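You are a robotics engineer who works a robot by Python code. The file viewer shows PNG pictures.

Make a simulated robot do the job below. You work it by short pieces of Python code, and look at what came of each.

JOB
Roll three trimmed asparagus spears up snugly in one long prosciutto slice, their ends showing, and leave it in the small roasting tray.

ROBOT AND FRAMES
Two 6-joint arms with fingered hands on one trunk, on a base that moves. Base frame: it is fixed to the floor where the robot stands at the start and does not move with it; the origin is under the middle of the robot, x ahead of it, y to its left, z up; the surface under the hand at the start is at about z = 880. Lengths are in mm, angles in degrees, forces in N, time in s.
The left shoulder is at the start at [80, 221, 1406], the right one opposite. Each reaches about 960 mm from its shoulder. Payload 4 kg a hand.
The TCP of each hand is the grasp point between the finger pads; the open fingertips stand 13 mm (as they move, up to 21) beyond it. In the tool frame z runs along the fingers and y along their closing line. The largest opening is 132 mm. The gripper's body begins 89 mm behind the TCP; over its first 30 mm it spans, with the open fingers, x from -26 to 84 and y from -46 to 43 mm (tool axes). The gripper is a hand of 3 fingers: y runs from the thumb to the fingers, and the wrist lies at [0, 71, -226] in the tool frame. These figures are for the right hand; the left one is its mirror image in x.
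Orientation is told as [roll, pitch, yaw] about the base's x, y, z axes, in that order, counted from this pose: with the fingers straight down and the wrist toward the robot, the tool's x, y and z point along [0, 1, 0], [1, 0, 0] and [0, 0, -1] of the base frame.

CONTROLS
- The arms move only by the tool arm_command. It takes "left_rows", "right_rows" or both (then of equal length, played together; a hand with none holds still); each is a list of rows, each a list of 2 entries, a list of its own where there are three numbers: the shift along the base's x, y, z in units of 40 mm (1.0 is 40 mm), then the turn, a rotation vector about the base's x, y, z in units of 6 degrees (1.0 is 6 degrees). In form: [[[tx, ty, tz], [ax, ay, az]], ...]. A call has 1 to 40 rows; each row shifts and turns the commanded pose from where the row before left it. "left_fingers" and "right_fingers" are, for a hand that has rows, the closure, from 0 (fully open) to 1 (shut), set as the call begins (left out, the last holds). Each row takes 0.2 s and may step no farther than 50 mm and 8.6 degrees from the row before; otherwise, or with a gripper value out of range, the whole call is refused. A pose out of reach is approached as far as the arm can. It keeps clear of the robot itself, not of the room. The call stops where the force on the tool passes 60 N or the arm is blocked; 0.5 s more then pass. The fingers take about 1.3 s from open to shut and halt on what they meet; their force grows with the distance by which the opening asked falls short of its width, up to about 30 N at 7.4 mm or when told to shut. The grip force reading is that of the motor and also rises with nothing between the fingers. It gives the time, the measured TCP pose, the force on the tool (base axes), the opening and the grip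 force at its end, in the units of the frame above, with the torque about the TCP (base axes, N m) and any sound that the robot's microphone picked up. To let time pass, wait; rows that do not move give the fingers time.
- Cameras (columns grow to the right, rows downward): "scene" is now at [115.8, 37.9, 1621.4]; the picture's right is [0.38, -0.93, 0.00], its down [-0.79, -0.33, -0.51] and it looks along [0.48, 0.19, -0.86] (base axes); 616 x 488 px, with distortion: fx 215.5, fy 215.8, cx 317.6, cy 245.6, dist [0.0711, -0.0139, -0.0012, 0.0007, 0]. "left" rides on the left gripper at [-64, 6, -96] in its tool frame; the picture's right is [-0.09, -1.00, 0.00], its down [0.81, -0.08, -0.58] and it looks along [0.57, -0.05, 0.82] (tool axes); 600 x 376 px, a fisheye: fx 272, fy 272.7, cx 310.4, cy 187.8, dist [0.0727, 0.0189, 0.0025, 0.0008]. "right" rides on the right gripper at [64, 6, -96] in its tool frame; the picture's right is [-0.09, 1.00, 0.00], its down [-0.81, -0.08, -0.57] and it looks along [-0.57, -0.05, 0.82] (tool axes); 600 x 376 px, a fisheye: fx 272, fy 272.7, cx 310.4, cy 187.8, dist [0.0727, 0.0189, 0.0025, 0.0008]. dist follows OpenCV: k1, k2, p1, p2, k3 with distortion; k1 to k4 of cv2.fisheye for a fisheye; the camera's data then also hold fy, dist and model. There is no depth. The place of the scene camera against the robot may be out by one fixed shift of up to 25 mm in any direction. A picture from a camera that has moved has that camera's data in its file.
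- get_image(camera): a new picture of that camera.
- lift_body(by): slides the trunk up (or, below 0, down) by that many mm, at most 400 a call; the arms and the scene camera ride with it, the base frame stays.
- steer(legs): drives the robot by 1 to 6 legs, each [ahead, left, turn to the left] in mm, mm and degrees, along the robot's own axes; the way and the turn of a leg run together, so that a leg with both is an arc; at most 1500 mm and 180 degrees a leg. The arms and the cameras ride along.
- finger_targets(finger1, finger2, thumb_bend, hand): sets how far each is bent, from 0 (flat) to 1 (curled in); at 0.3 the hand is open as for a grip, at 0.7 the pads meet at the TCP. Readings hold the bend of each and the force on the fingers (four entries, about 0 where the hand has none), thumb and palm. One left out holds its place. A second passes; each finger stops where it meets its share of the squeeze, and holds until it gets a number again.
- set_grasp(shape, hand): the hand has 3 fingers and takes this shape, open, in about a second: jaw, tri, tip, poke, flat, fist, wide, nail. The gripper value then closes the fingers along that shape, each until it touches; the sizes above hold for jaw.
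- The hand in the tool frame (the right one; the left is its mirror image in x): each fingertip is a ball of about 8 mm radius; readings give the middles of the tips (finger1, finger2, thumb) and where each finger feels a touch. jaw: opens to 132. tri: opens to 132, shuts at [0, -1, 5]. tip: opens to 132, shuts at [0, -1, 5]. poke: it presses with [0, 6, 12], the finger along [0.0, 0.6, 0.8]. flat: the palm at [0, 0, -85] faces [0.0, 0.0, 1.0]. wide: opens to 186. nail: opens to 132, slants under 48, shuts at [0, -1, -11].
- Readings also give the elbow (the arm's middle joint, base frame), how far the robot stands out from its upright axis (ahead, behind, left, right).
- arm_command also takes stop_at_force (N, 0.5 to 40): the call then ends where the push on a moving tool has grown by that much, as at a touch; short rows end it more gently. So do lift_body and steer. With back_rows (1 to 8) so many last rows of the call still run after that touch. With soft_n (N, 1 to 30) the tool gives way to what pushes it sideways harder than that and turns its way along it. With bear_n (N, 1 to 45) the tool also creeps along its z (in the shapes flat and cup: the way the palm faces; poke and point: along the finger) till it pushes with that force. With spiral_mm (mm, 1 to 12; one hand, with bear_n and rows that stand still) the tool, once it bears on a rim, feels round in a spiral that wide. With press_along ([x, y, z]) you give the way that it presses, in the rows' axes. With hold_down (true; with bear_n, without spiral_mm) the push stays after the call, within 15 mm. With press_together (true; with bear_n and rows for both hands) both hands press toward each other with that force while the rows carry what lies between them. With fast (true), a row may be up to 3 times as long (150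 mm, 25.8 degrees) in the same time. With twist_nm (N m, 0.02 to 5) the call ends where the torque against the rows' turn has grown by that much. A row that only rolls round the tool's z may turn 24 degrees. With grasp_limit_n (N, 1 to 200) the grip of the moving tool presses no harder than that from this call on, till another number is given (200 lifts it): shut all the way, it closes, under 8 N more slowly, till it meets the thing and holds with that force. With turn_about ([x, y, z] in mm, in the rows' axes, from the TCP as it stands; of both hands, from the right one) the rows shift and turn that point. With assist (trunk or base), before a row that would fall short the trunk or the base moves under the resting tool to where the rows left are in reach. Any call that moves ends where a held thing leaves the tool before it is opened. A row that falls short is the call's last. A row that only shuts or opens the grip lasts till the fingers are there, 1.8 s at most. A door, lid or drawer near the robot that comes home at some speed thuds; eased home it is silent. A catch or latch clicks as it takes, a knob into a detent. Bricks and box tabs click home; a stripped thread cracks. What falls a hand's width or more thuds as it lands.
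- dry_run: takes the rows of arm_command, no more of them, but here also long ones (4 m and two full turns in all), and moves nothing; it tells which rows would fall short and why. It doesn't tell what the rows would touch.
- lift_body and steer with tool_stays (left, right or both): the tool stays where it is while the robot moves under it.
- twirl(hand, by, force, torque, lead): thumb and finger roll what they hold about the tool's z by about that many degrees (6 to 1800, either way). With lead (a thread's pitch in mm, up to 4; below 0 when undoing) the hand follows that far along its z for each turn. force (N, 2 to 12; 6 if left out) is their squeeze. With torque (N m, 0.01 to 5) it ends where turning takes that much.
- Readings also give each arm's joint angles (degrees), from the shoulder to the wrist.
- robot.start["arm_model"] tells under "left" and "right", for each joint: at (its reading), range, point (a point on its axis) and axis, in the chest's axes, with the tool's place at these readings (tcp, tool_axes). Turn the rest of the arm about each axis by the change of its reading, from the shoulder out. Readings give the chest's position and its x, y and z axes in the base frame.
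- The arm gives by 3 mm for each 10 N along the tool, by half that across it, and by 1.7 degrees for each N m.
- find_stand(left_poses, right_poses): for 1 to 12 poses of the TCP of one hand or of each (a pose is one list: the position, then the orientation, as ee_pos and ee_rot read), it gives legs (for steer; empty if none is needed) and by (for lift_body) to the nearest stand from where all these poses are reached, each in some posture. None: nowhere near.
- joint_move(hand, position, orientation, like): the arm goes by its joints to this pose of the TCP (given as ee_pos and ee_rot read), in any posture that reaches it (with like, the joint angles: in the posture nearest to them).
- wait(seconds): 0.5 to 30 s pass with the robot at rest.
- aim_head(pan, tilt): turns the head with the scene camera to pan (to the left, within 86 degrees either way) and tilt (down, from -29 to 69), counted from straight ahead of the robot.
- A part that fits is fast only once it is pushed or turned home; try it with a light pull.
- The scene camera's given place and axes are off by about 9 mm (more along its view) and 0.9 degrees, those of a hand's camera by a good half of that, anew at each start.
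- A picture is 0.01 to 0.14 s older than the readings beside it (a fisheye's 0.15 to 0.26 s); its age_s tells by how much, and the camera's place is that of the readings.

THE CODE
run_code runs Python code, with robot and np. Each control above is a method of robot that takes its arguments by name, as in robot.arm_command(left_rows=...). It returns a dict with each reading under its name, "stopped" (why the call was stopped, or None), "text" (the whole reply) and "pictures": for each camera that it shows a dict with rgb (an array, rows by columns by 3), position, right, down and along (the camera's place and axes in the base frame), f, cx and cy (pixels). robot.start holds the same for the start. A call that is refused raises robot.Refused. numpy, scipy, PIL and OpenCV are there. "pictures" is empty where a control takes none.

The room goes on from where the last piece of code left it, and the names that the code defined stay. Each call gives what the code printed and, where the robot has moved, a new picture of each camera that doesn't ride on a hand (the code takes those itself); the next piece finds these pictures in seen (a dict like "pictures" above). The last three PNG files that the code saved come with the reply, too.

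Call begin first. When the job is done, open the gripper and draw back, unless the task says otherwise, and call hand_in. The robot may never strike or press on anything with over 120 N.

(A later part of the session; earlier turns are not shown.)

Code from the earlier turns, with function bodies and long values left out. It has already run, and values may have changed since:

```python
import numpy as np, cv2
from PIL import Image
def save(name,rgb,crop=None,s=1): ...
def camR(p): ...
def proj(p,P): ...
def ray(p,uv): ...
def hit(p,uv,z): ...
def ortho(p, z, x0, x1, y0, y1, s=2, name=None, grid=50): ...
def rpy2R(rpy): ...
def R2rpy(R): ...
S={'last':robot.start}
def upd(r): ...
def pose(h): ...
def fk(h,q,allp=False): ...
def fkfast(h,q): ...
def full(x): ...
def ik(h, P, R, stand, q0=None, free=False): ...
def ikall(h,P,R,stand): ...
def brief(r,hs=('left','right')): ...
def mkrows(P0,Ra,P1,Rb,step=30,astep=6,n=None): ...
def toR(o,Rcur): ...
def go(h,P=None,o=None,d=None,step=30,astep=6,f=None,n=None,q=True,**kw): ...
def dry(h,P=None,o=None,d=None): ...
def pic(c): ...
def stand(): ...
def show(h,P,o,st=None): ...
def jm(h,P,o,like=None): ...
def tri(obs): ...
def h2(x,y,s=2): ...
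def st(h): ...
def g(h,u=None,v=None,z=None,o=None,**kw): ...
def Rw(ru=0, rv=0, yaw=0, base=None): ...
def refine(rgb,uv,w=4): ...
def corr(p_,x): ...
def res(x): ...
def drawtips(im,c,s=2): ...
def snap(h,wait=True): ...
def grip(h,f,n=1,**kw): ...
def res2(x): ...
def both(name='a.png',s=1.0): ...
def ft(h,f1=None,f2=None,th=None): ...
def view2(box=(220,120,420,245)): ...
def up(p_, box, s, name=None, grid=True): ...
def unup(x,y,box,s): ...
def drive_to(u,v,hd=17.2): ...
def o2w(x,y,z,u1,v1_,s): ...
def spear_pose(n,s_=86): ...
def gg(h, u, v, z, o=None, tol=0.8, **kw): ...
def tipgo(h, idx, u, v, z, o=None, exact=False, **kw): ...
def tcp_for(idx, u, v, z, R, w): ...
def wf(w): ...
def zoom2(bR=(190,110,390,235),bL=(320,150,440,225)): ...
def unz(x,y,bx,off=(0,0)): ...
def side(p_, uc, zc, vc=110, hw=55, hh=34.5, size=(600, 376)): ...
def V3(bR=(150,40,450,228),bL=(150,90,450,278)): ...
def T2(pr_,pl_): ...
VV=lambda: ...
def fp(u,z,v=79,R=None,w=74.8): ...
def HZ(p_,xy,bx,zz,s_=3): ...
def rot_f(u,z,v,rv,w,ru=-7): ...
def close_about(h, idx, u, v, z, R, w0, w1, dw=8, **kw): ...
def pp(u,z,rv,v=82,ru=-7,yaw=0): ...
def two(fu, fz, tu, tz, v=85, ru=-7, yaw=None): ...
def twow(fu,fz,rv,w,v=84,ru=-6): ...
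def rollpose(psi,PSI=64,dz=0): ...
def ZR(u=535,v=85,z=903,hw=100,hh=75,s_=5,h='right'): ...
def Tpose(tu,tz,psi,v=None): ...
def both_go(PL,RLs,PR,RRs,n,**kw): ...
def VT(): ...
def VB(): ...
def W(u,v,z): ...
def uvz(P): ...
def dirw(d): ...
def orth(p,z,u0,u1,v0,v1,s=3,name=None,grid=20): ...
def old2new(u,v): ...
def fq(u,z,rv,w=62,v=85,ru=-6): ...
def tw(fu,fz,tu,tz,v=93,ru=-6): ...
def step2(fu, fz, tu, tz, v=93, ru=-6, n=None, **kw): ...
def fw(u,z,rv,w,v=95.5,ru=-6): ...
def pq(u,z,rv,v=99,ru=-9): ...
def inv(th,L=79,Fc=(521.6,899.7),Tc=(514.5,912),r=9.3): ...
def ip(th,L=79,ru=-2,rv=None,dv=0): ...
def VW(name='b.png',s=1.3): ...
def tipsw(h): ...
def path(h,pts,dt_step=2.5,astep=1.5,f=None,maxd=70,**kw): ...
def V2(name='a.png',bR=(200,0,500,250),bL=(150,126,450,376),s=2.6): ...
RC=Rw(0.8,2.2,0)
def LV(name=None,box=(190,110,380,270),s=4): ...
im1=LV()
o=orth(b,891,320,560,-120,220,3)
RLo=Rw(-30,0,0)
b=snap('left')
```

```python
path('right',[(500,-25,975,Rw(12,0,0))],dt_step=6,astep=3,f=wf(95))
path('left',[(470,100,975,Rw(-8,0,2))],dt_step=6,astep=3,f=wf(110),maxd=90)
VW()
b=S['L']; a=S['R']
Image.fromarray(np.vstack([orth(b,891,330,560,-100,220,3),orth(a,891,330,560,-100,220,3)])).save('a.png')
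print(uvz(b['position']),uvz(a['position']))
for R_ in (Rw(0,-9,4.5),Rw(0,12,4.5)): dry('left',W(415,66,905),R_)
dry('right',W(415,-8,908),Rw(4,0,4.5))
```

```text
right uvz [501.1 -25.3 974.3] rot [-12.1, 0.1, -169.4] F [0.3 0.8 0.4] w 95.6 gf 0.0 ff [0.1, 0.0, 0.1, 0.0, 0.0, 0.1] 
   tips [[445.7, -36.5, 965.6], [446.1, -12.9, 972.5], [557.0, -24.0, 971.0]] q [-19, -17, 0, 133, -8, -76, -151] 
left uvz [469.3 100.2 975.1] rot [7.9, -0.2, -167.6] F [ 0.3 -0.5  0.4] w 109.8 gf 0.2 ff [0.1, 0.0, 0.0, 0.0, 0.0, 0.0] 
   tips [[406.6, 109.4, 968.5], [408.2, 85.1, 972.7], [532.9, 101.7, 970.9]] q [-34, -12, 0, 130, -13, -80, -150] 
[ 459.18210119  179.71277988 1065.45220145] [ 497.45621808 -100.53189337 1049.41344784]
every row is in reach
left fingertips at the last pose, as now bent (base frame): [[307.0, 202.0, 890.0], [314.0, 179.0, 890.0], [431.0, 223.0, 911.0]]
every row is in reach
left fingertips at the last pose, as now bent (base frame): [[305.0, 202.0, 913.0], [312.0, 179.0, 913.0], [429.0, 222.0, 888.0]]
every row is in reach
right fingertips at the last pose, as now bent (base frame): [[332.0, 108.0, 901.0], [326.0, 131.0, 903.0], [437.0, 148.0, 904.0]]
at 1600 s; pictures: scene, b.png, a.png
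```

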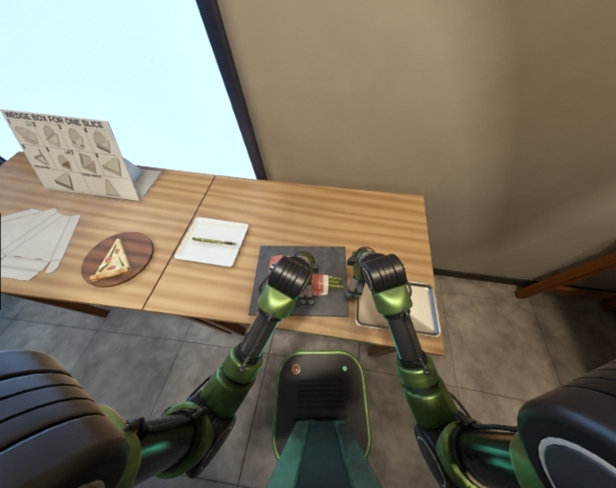

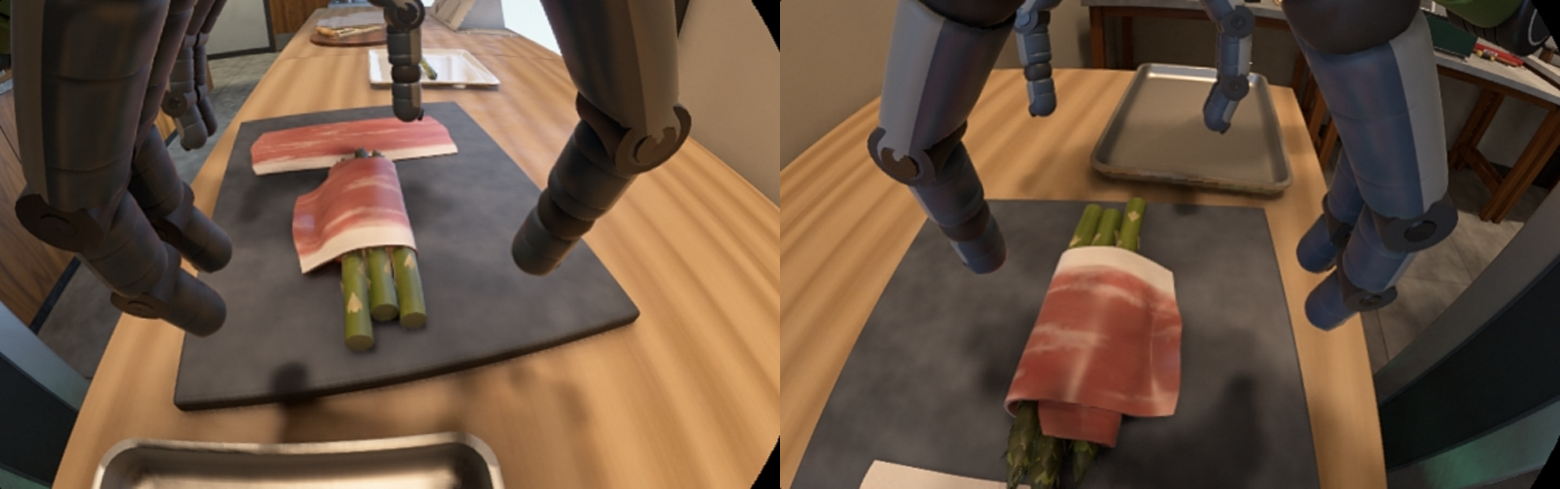

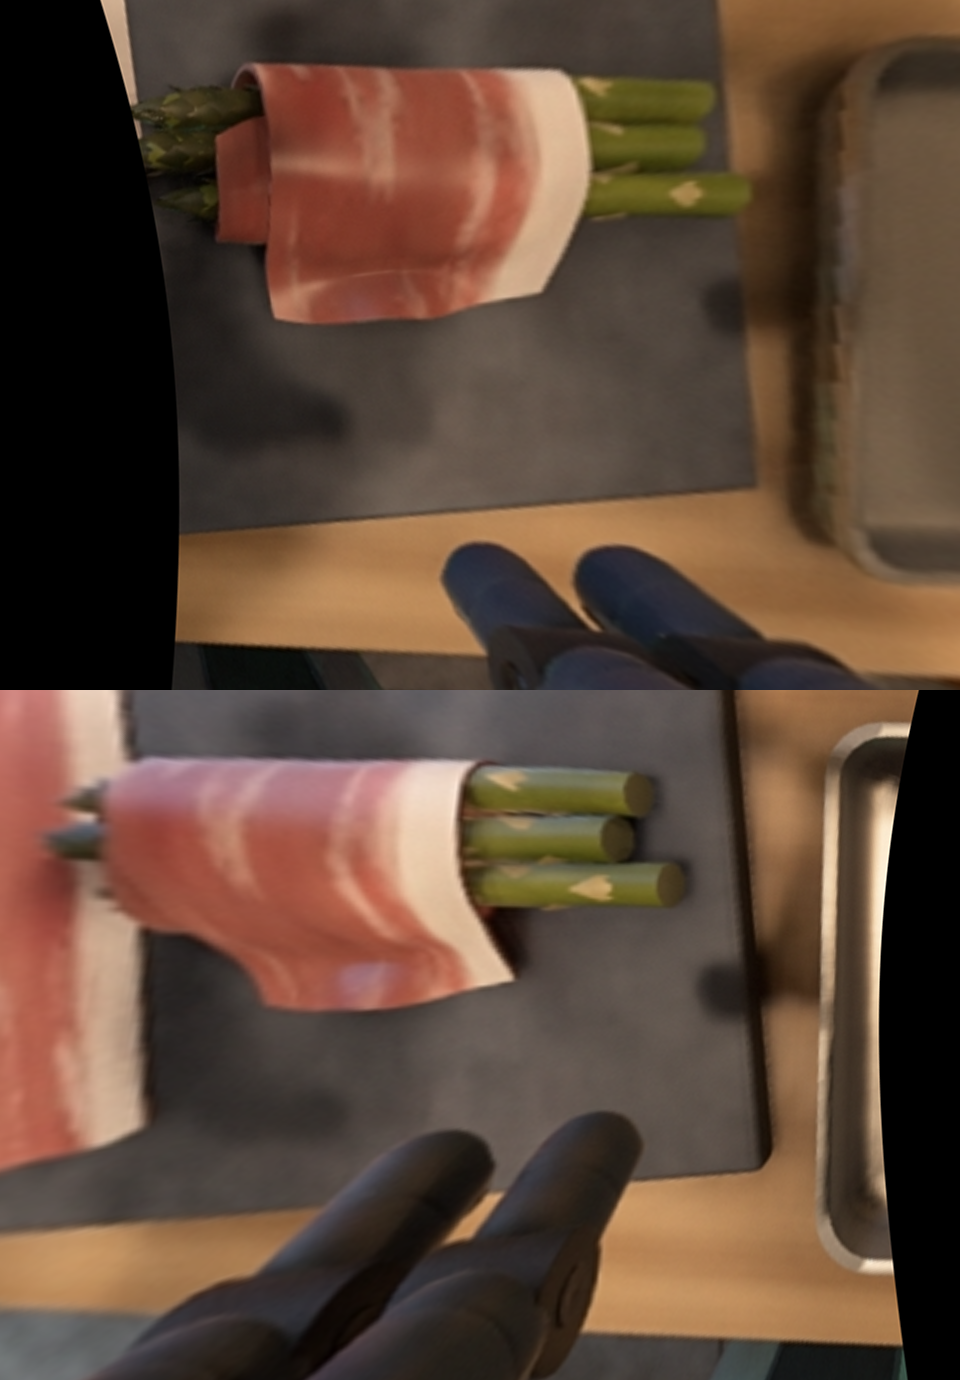

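```python
RO=Rw(42,0,4)
dry('right',W(425,-35,942),RO)
path('right',[(425,-35,975,Rw(30,0,4))],dt_step=8,astep=3,f=wf(100),maxd=100)
path('right',[(425,-35,945,RO)],dt_step=5,astep=3,f=wf(100))
p,w_,rv_=two(469.5,925,546,924,v=88,ru=0,yaw=0.5)
path('left',[(p[0],p[1],p[2]+20,p[3])],dt_step=5,astep=2,f=wf(w_))
path('left',[p],dt_step=3,f=wf(w_))
p,w_,rv_=two(470,904.2,546,902.8,v=88,ru=0,yaw=0.5)
path('left',[p],dt_step=1.5,f=wf(w_),stop_at_force=2.5)
VW()
```

```text
right hand would fall short: row 4 (row 4: joint 6 at its end (1 is at the shoulder); short by 14.0 mm and 5.0 degrees; another posture of the arm reaches the last pose; with assist the robot looks for a place from which the rows are in reach)
right fingertips at the last pose, as now bent (base frame): [[345.0, 90.0, 929.0], [341.0, 107.0, 946.0], [451.0, 125.0, 939.0]]
right uvz [425.3 -33.7 975.5] rot [-29.8, -0.1, -165.7] F [ 0.1 -0.3  0.4] w 100.3 gf 0.1 ff [0.0, 0.0, 0.0, 0.1, 0.0, 0.1] 
   tips [[367.8, -45.4, 965.0], [366.7, -24.5, 977.5], [484.8, -27.4, 971.5]] q [-4, -34, 0, 140, 20, -62, -164] 
right uvz [424.5 -33.3 959.2] rot [-36.6, 0.0, -165.7] F [ 0.8  0.8 -0.6] w 100.3 gf 0.0 ff [0.1, 0.0, 0.0, 0.0, 0.0, 0.0] 
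   tips [[367.0, -43.7, 947.7], [366.0, -24.4, 962.7], [484.0, -26.5, 955.6]] q [3, -35, 0, 135, 32, -59, -173] 
left uvz [507.6  88.7 948.1] rot [-0.1, -1.5, -169.1] F [ 0.1  0.3 -0.7] w 60.4 gf 0.0 ff [0.0, 0.0, 0.1, 0.1, 0.0, 0.0] 
   tips [[468.8, 101.2, 944.7], [469.5, 76.6, 944.3], [546.4, 88.6, 943.2]] q [-37, -4, 0, 119, -19, -81, -152] 
left uvz [506.6  87.7 931. ] rot [-0.1, -1.5, -169.1] F [ 0.6  0.2 -0.4] w 60.4 gf 0.2 ff [0.0, 0.1, 0.0, 0.0, 0.0, 0.0] 
   tips [[467.8, 100.1, 927.6], [468.5, 75.6, 927.2], [545.4, 87.6, 926.1]] q [-37, -5, 0, 116, -19, -78, -151] 
left uvz [509.   87.2 907.7] rot [0.0, -1.9, -169.1] F [-0.  -0.6  0.8] w 60.4 gf 0.0 ff [0.0, 0.0, 0.1, 0.0, 0.8, 0.0] 
   tips [[470.2, 99.6, 904.6], [470.9, 75.0, 904.2], [547.8, 87.0, 902.5]] q [-37, -5, 0, 113, -19, -74, -150]
at 1613 s; pictures: scene, b.png
```

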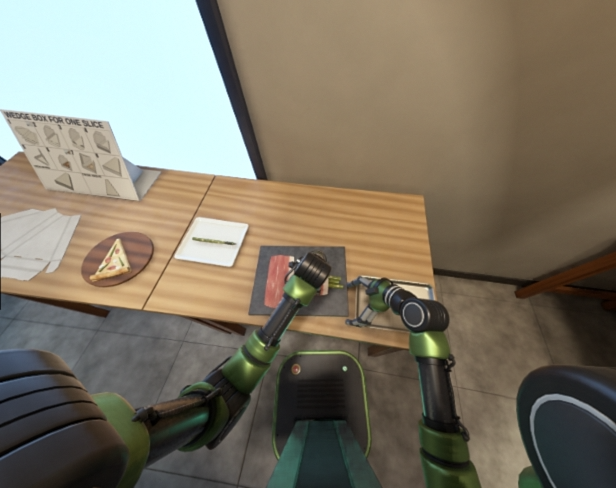

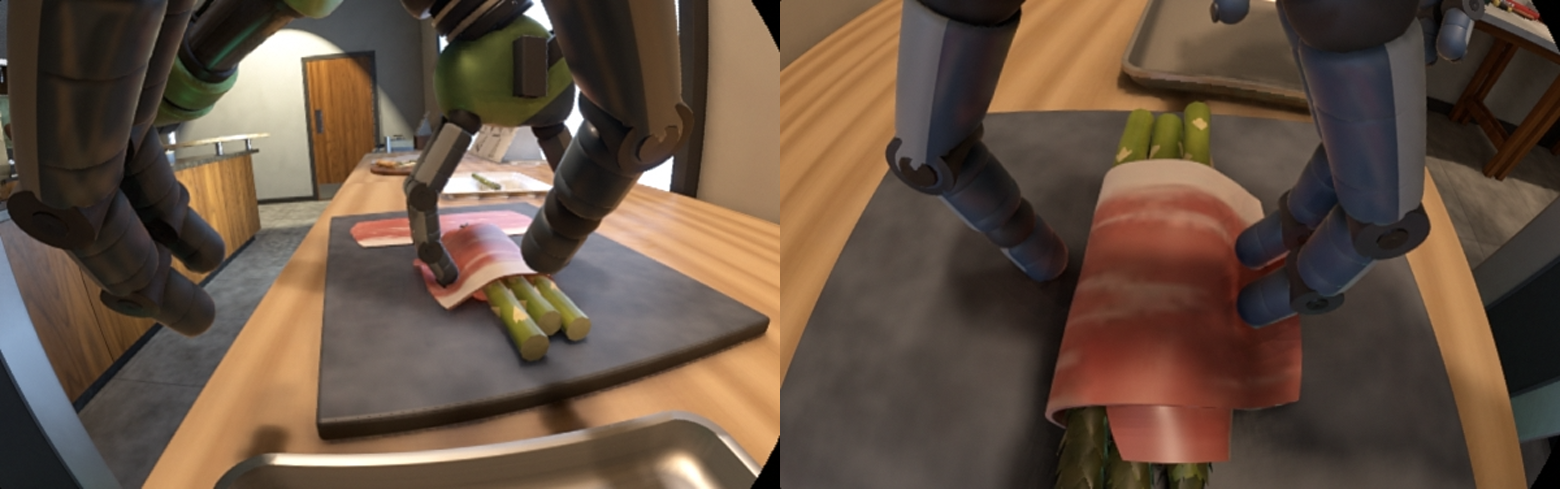

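```python
grip('left',wf(52),n=4,grasp_limit_n=3)
grip('left',0.8,n=8,grasp_limit_n=3); st('left')
RC=Rw(0,1.8,0.5)
def V4(name=None):
    a=snap('right'); b=snap('left',False); S['R'],S['L']=a,b
    im=np.hstack([up(a,(190,110,450,310),3),cv2.resize(up(b,(130,96,470,376),1),(730,600),interpolation=cv2.INTER_CUBIC)])
    if name: Image.fromarray(im).save(name)
    return im
im1=V4()
c=uvz(pose('left')[0])
r=path('left',[(c[0],c[1]-20,909.3,RC)],dt_step=2,f=0.8); print(r['stopped'])
im2=V4()
Image.fromarray(np.vstack([im1,im2])).save('a.png')
```

```text
left uvz [507.2  88.  908.3] rot [0.1, -2.0, -169.0] F [-0.6 -0.3  4.3] w 41.0 gf 3.0 ff [0.0, 0.0, 0.0, 0.0, 0.0, 0.0] 
   tips [[476.8, 99.4, 902.7], [477.3, 76.1, 903.2], [536.5, 88.6, 903.6]] q [-37, -5, 0, 113, -19, -75, -150] 
left uvz [509.6  67.9 908.8] rot [0.1, -1.9, -169.1] F [-0.5  1.9  1.7] w 40.7 gf 3.2 ff [0.0, 0.0, 0.0, 0.1, 0.1, 0.1] 
   tips [[480.2, 79.5, 903.7], [479.7, 56.1, 903.6], [538.9, 68.5, 904.1]] q [-40, -4, 0, 112, -20, -76, -148] 
None
at 1620 s; pictures: scene, a.png
```

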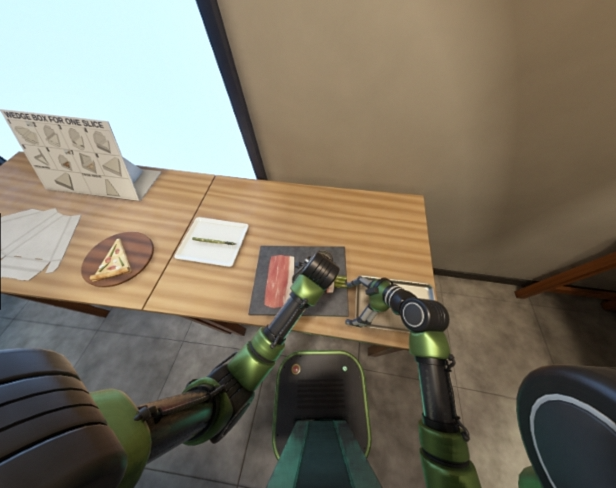

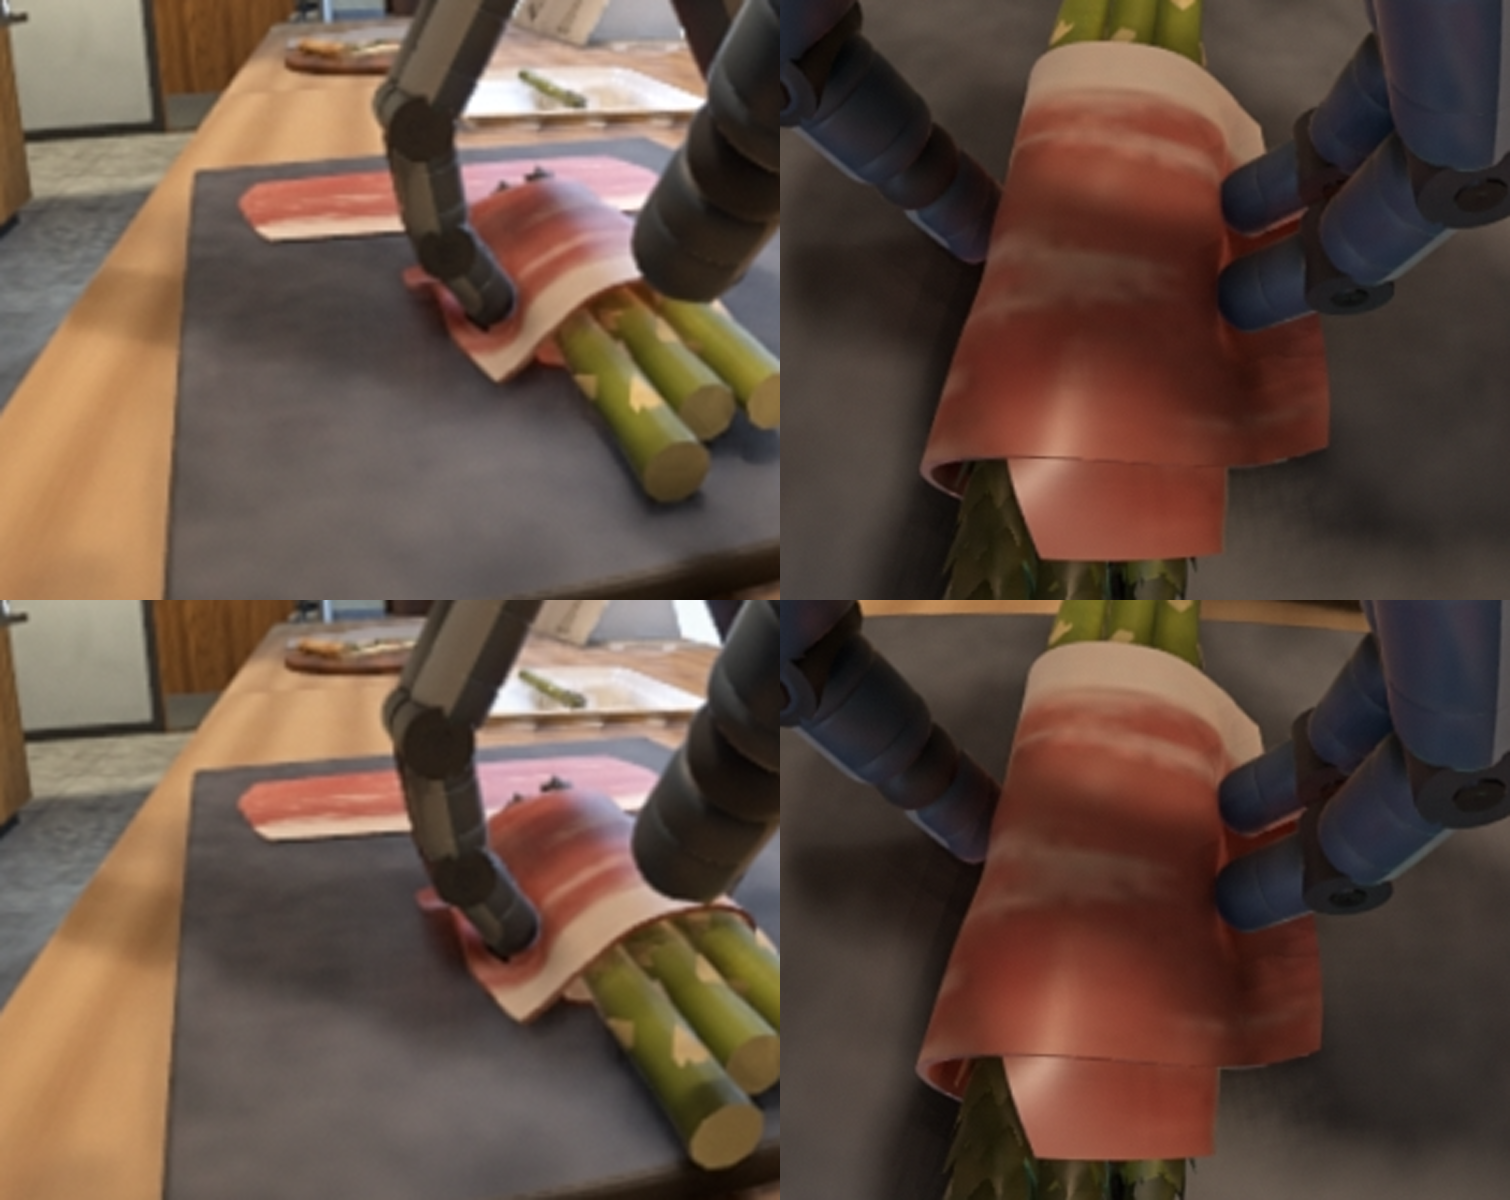

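```python
RC=Rw(0,1.8,4.5)
r=path('left',[(475,68,909.3,Rw(0,1.8,2.5)),(440,67,909.3,RC)],dt_step=3,f=0.8); print(r['stopped'])
V4('a.png')
Image.fromarray(orth(S['L'],891,350,490,-60,180,4)).save('b.png')
```

```text
left uvz [438.7  68.  909.7] rot [0.1, -1.5, -165.0] F [-0.2 -0.2  0.7] w 40.7 gf 3.2 ff [0.1, 0.1, 0.0, 0.1, 0.0, 0.1] 
   tips [[408.7, 77.5, 904.4], [410.8, 53.6, 904.4], [467.9, 70.7, 905.2]] q [-48, -12, 0, 120, -27, -80, -136] 
None
at 1626 s; pictures: scene, a.png, b.png
```

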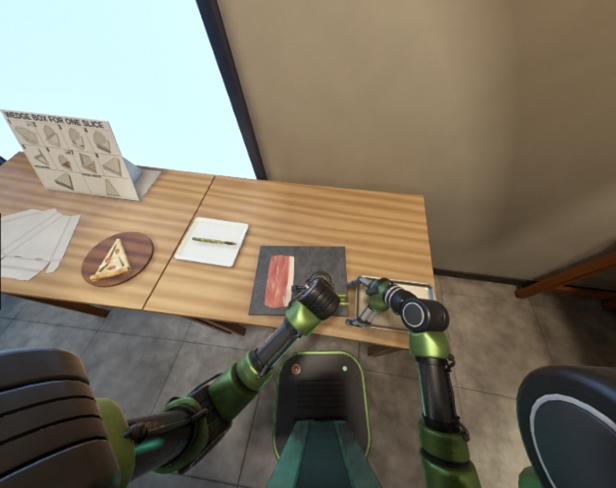

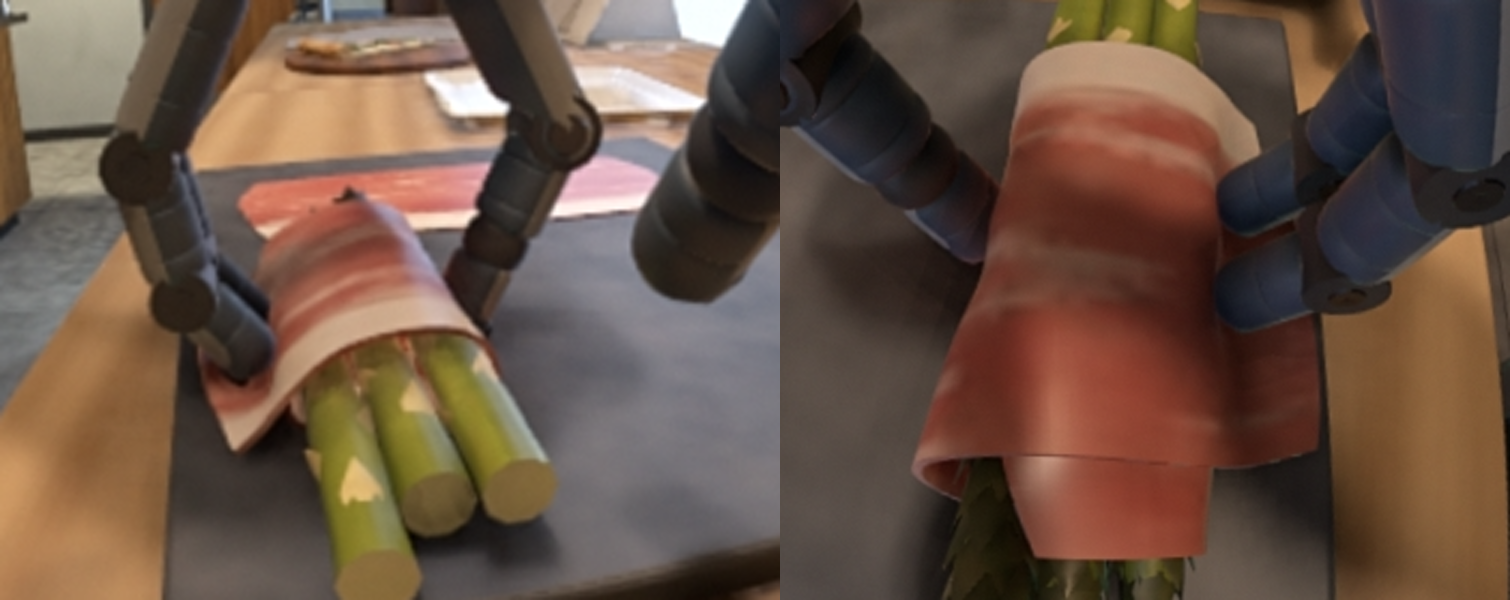

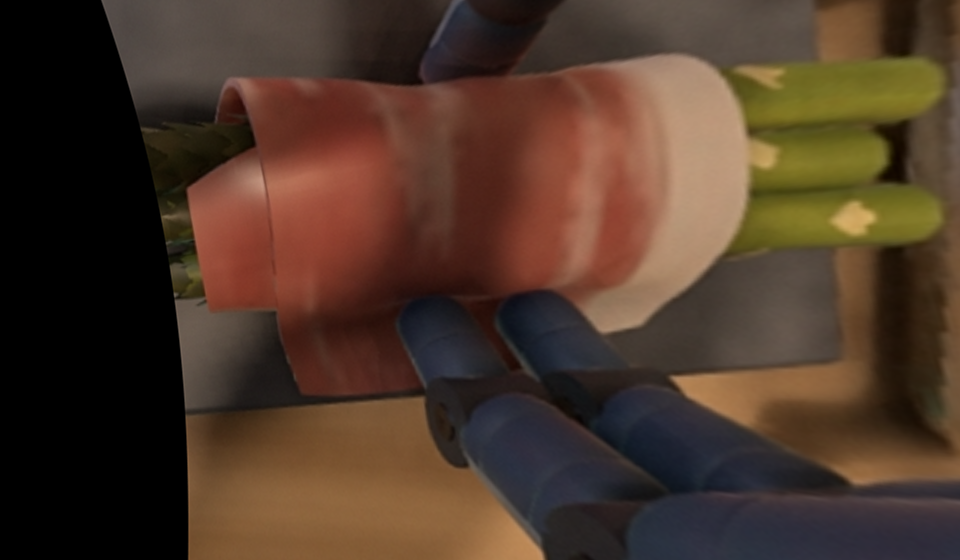

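```python
r=path('left',[(413,65.5,908.8,RC)],dt_step=2,f=0.8); print(r['stopped'])
def V4(name=None):
    a=snap('right'); b=snap('left',False); S['R'],S['L']=a,b
    im=np.hstack([up(a,(160,130,380,310),3.33334),cv2.resize(up(b,(130,96,470,376),1),(730,600),interpolation=cv2.INTER_CUBIC)])
    if name: Image.fromarray(im).save(name)
    return im
V4('a.png')
Image.fromarray(orth(S['L'],891,340,480,-60,180,4)).save('b.png')
```

```text
left uvz [414.   65.2 908.2] rot [0.0, -1.6, -165.0] F [ 0.7 -0.7  2.7] w 40.4 gf 2.9 ff [0.1, 0.0, 0.1, 0.0, 0.0, 0.0] 
   tips [[383.9, 74.7, 903.0], [386.1, 50.8, 902.9], [443.2, 67.9, 903.7]] q [-52, -15, 0, 122, -28, -81, -133] 
None
at 1629 s; pictures: scene, a.png, b.png
```

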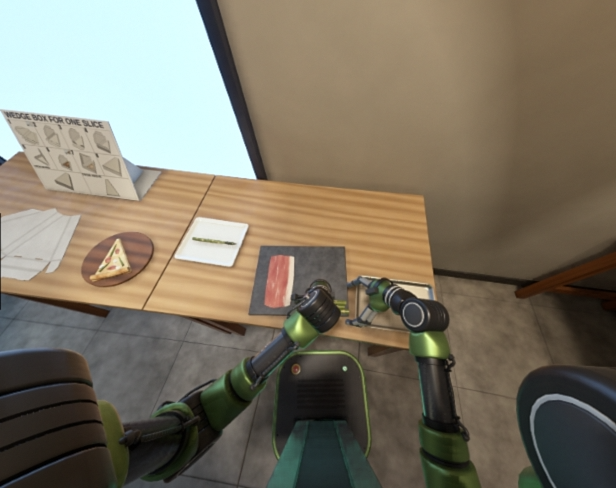

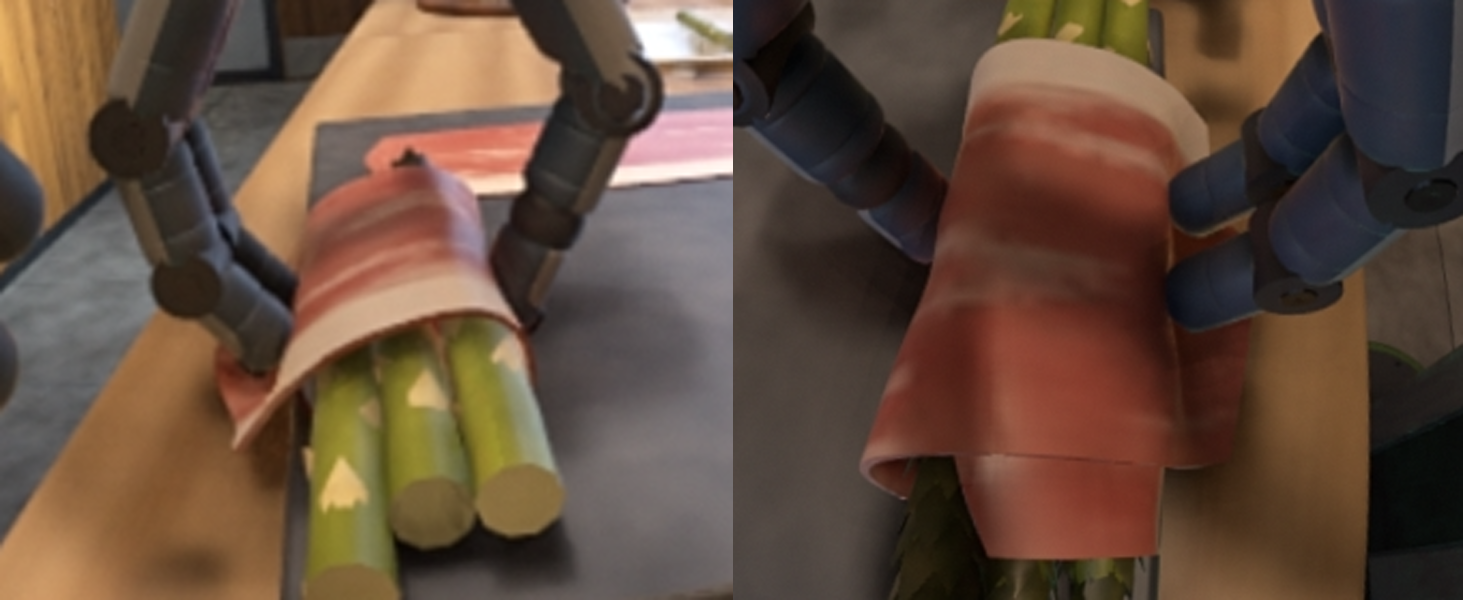

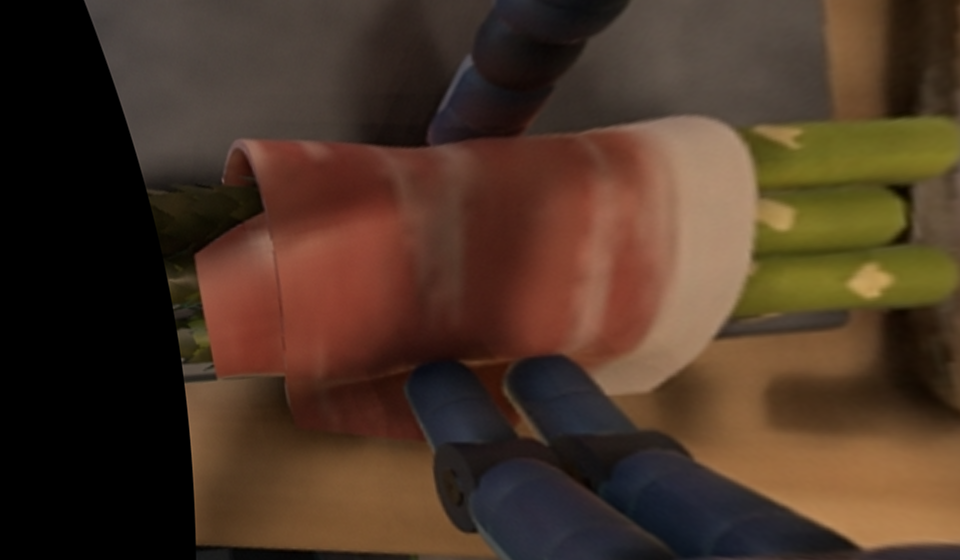

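```python
r=path('left',[(409.5,65,908.2,RC)],dt_step=1,f=0.8)
t=tipsw('left'); print(np.round(t,1))
fu,tu=t[:2,0].mean(),t[2,0]
YL=4.5; VL=65.3
p,w_,rv_=two(fu-2.5,902.5,tu+1,902.6,v=VL,ru=0,yaw=YL); print(np.round(p[:3],1),w_,rv_)
path('left',[p],dt_step=1,f=wf(w_+1.5),grasp_limit_n=1.5)
im1=V4()
p,w2,rv_=two(fu-2.5,894.5,tu+1,902.6,v=VL,ru=0,yaw=YL); print(np.round(p[:3],1),w2,rv_)
path('left',[p],dt_step=0.8,astep=1,f=wf(w_+1.5),stop_at_force=3)
im2=V4()
Image.fromarray(np.vstack([im1,im2])).save('a.png')
```

```text
left uvz [410.4  65.6 908. ] rot [-0.1, -1.6, -165.0] F [0.6 0.6 1.2] w 40.2 gf 3.0 ff [0.0, 0.0, 0.0, 0.1, 0.1, 0.1] 
   tips [[380.3, 75.0, 902.8], [382.5, 51.1, 902.7], [439.6, 68.3, 903.5]] q [-52, -15, 0, 122, -29, -81, -132] 
[[380.3  75.  902.8]
 [382.5  51.1 902.7]
 [439.6  68.3 903.5]]
[409.5  65.3 907.1] 45.26621689252523 0.8362554591515156
left uvz [408.8  65.  906.7] rot [-0.1, -1.0, -165.0] F [-0.   0.9  2.6] w 47.0 gf 0.0 ff [0.0, 0.0, 0.1, 0.0, 2.5, 0.0] 
   tips [[376.2, 74.3, 901.7], [378.1, 50.8, 902.3], [441.6, 67.7, 902.5]] q [-53, -16, 0, 122, -30, -80, -132] 
[408.9  65.2 903. ] 45.79583833212608 -6.561847240851094
left uvz [410.   65.3 903.2] rot [0.0, 6.4, -164.9] F [0.3 1.  0.2] w 46.9 gf 0.0 ff [0.0, 0.0, 0.0, 0.0, 0.0, 0.0] 
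   tips [[378.2, 74.6, 894.1], [380.7, 51.4, 894.9], [443.0, 68.1, 903.3]] q [-57, -19, 0, 122, -38, -76, -124]
at 1636 s; pictures: scene, a.png
```

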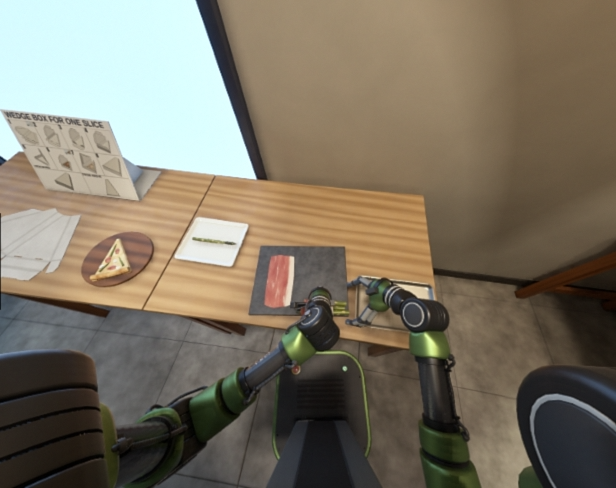

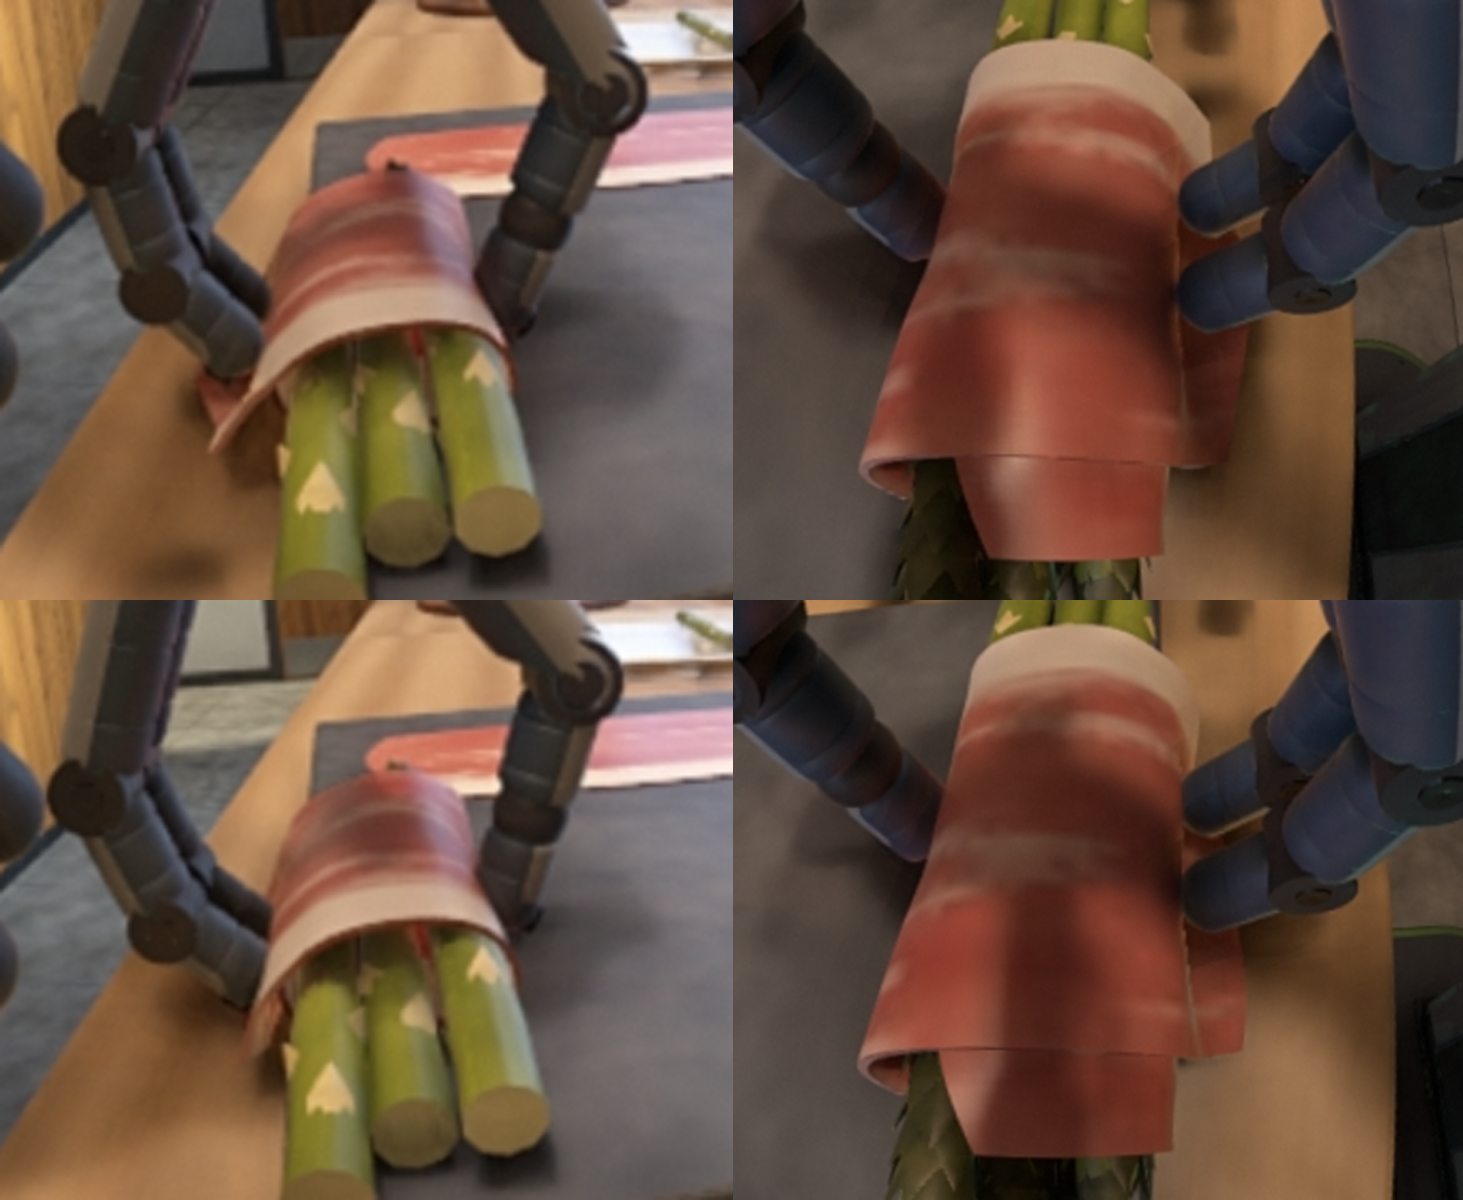

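```python
def stage(fu,fz,tu=443.5,tz=903,lim=1.5,dw=0,step=0.7,**kw):
    p,w2,rv_=two(fu,fz,tu,tz,v=VL,ru=0,yaw=YL)
    r=path('left',[p],dt_step=step,astep=1,f=wf(w2+dw),grasp_limit_n=lim,**kw)
    if r['stopped']: print(r['stopped'])
    return r
stage(382,894.3,dw=-2.5)
grip('left',wf(40),n=4,grasp_limit_n=1.5); st('left')
im1=V4()
stage(384.5,900,dw=-3)
im2=V4(); st('left')
Image.fromarray(np.vstack([im1,im2])).save('a.png')
```

```text
left uvz [410.4  65.  902.8] rot [0.2, 6.9, -164.9] F [-1.1  0.6  1.8] w 43.7 gf 0.9 ff [0.0, 0.0, 0.0, 0.0, 0.1, 0.1] 
   tips [[379.7, 74.4, 892.5], [381.6, 51.0, 893.1], [441.5, 67.0, 902.7]] q [-58, -19, 0, 122, -38, -76, -124] 
left uvz [410.1  64.2 903. ] rot [0.1, 6.9, -164.9] F [-0.6  0.6  1. ] w 44.3 gf 1.4 ff [0.1, 0.0, 0.0, 0.0, 0.0, 0.1] 
   tips [[379.3, 73.7, 892.7], [381.2, 50.2, 893.3], [440.0, 66.2, 902.5]] q [-58, -19, 0, 122, -38, -76, -124] 
left uvz [414.4  64.9 905. ] rot [0.1, 2.0, -165.0] F [-0.9 -1.8  0.1] w 45.1 gf 1.1 ff [0.1, 0.1, 0.1, 0.0, 0.0, 0.0] 
   tips [[382.8, 74.4, 899.4], [384.4, 50.1, 898.6], [444.1, 66.9, 901.9]] q [-53, -16, 0, 122, -32, -78, -130] 
left uvz [414.3  64.8 905. ] rot [0.2, 2.0, -164.9] F [-1.7  0.9  1.5] w 45.1 gf 1.5 ff [0.0, 0.1, 0.0, 0.0, 0.1, 0.1] 
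   tips [[382.8, 74.2, 899.4], [384.4, 50.0, 898.7], [444.1, 66.8, 901.9]] q [-53, -16, 0, 122, -32, -78, -130]
at 1641 s; pictures: scene, a.png
```

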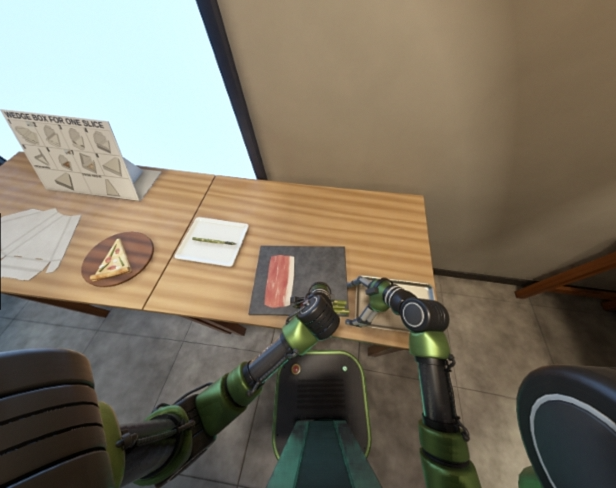

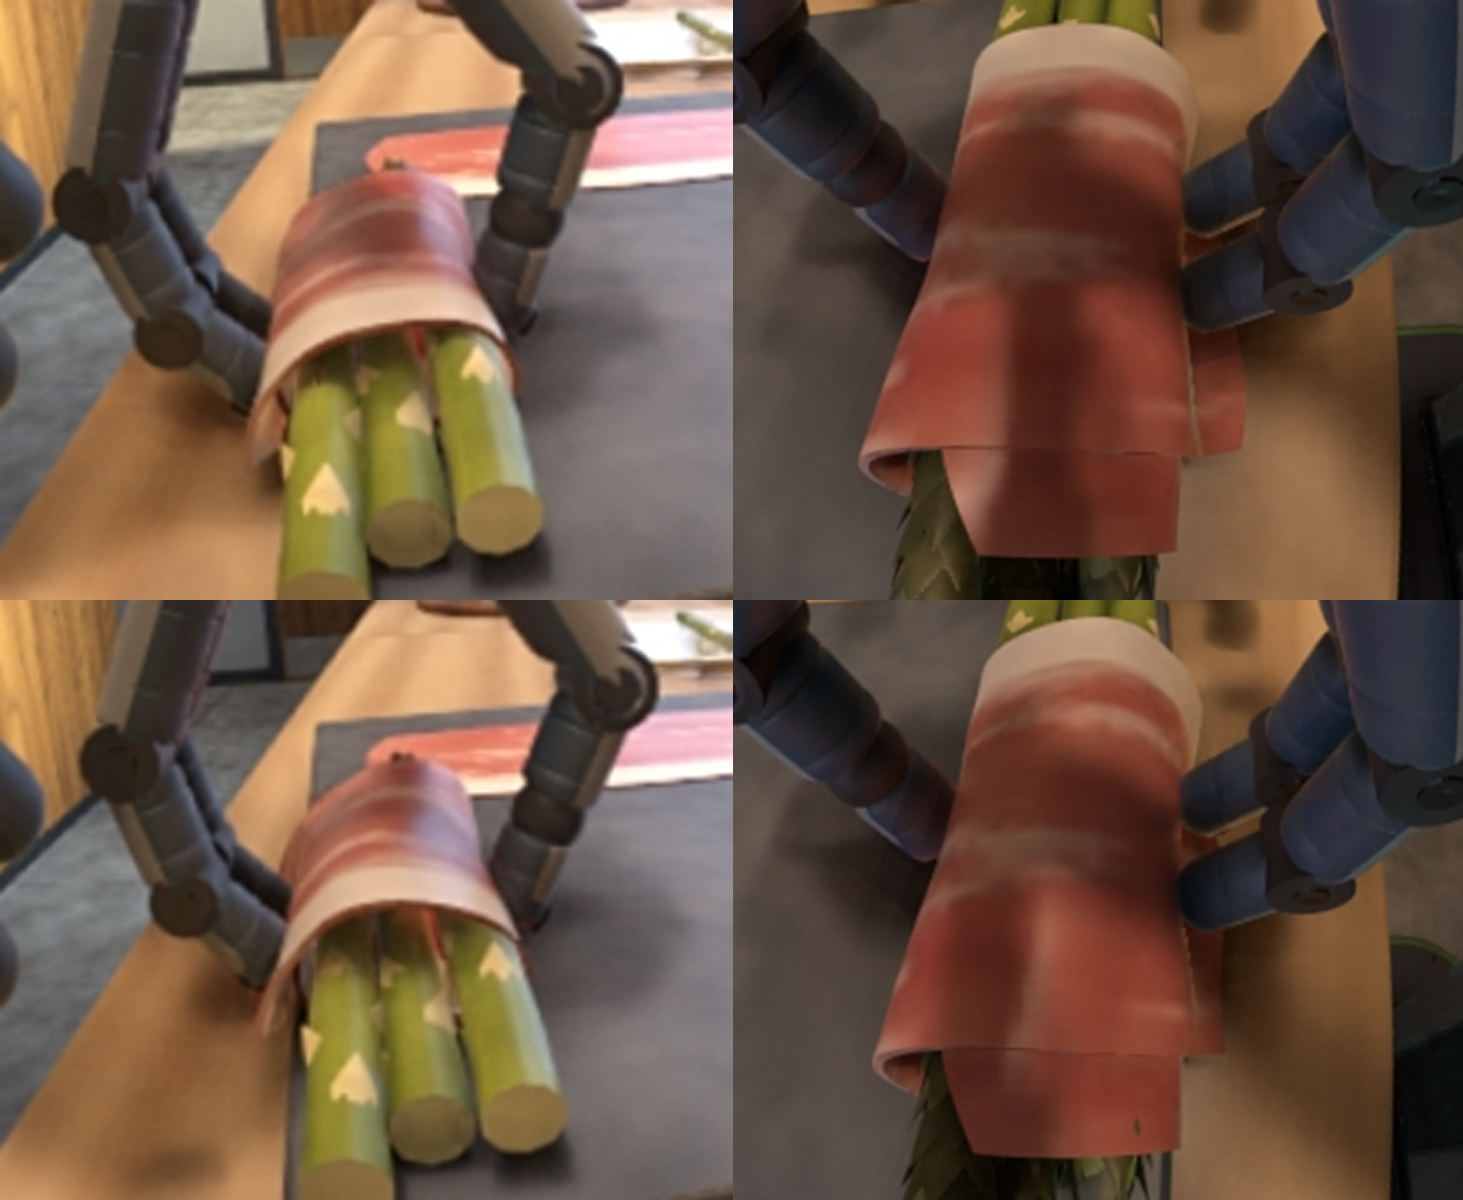

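```python
stage(390,906,tu=445,tz=903,dw=-3)
im1=V4(); st('left')
a=S['R']
Image.fromarray(np.hstack([im1,cv2.resize(up(a,(200,170,360,376),1),(466,600),interpolation=cv2.INTER_CUBIC)])).save('a.png')
```

```text
left uvz [416.3  65.3 908.3] rot [-0.3, -4.0, -165.0] F [-0.7  0.3 -0.2] w 44.1 gf 1.9 ff [0.0, 0.1, 0.1, 0.0, 0.0, 0.0] 
   tips [[384.7, 75.3, 905.4], [388.2, 51.7, 905.8], [445.5, 67.2, 902.1]] q [-50, -13, 0, 121, -26, -83, -135] 
left uvz [416.2  65.2 908.3] rot [-0.3, -4.0, -165.0] F [ 0.2  0.5 -0.3] w 43.6 gf 1.1 ff [0.1, 0.0, 0.1, 0.1, 0.0, 0.0] 
   tips [[384.7, 75.2, 905.4], [388.2, 51.6, 905.8], [445.5, 67.1, 902.1]] q [-50, -13, 0, 121, -26, -83, -135]
at 1643 s; pictures: scene, a.png
```

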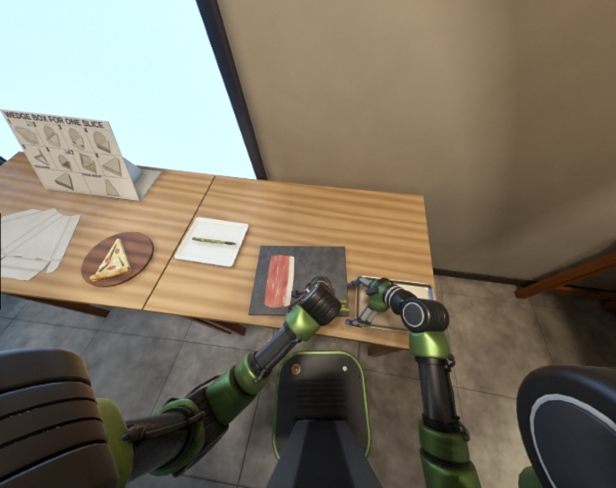

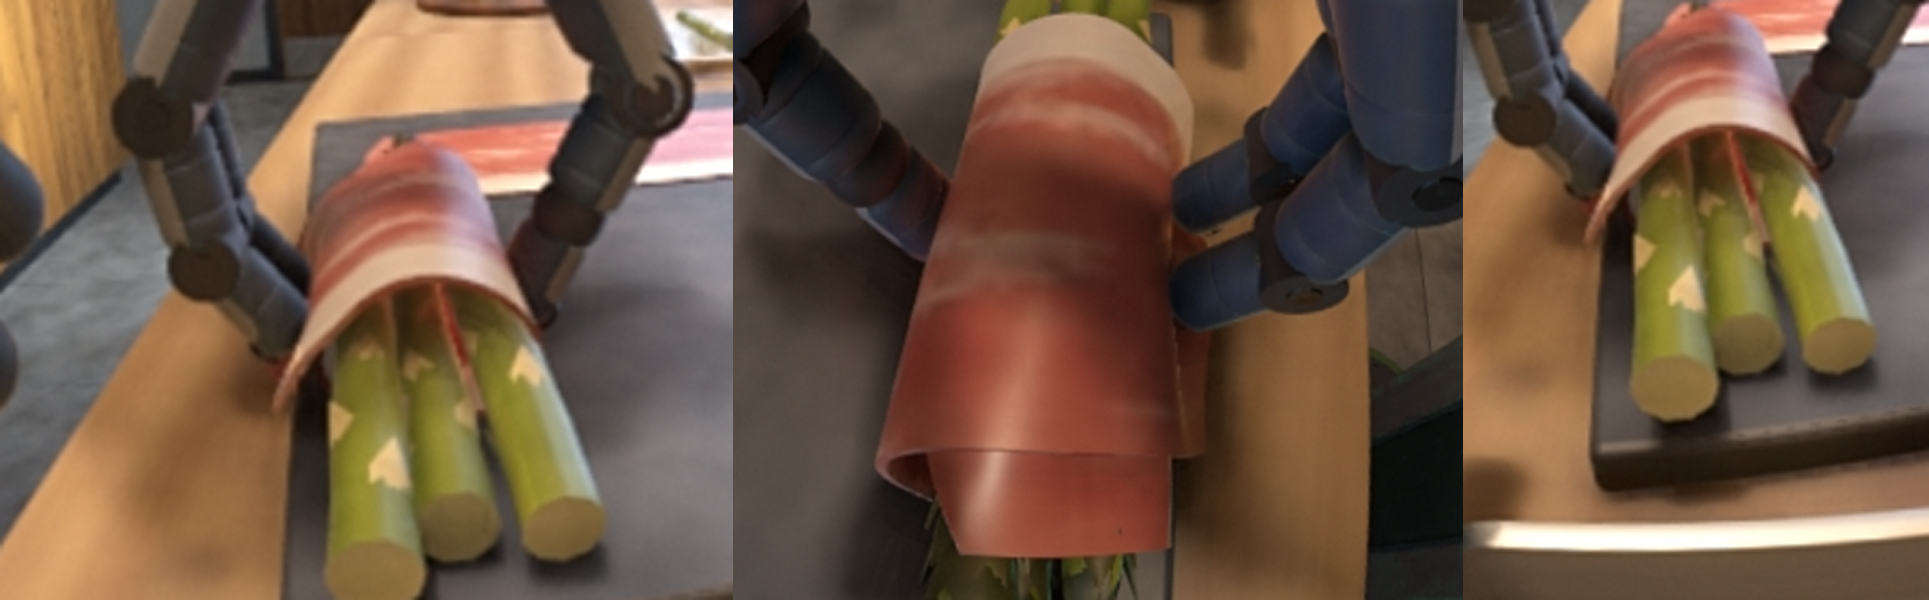

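```python
b=S['L']; a=S['R']
Image.fromarray(np.hstack([up(b,(200,250,400,376),4),cv2.resize(up(a,(220,130,330,220),1),(616,504),interpolation=cv2.INTER_CUBIC)])).save('a.png')
Image.fromarray(np.vstack([orth(b,900,370,470,-60,180,4),orth(a,900,370,470,-60,180,4)])).save('b.png')
print(uvz(a['position']),uvz(b['position']))
```

```text
[ 426.95195569 -132.46508919  995.57994144] [ 411.96077923  130.33118347 1010.6189037 ]
at 1643 s; pictures: a.png, b.png
```

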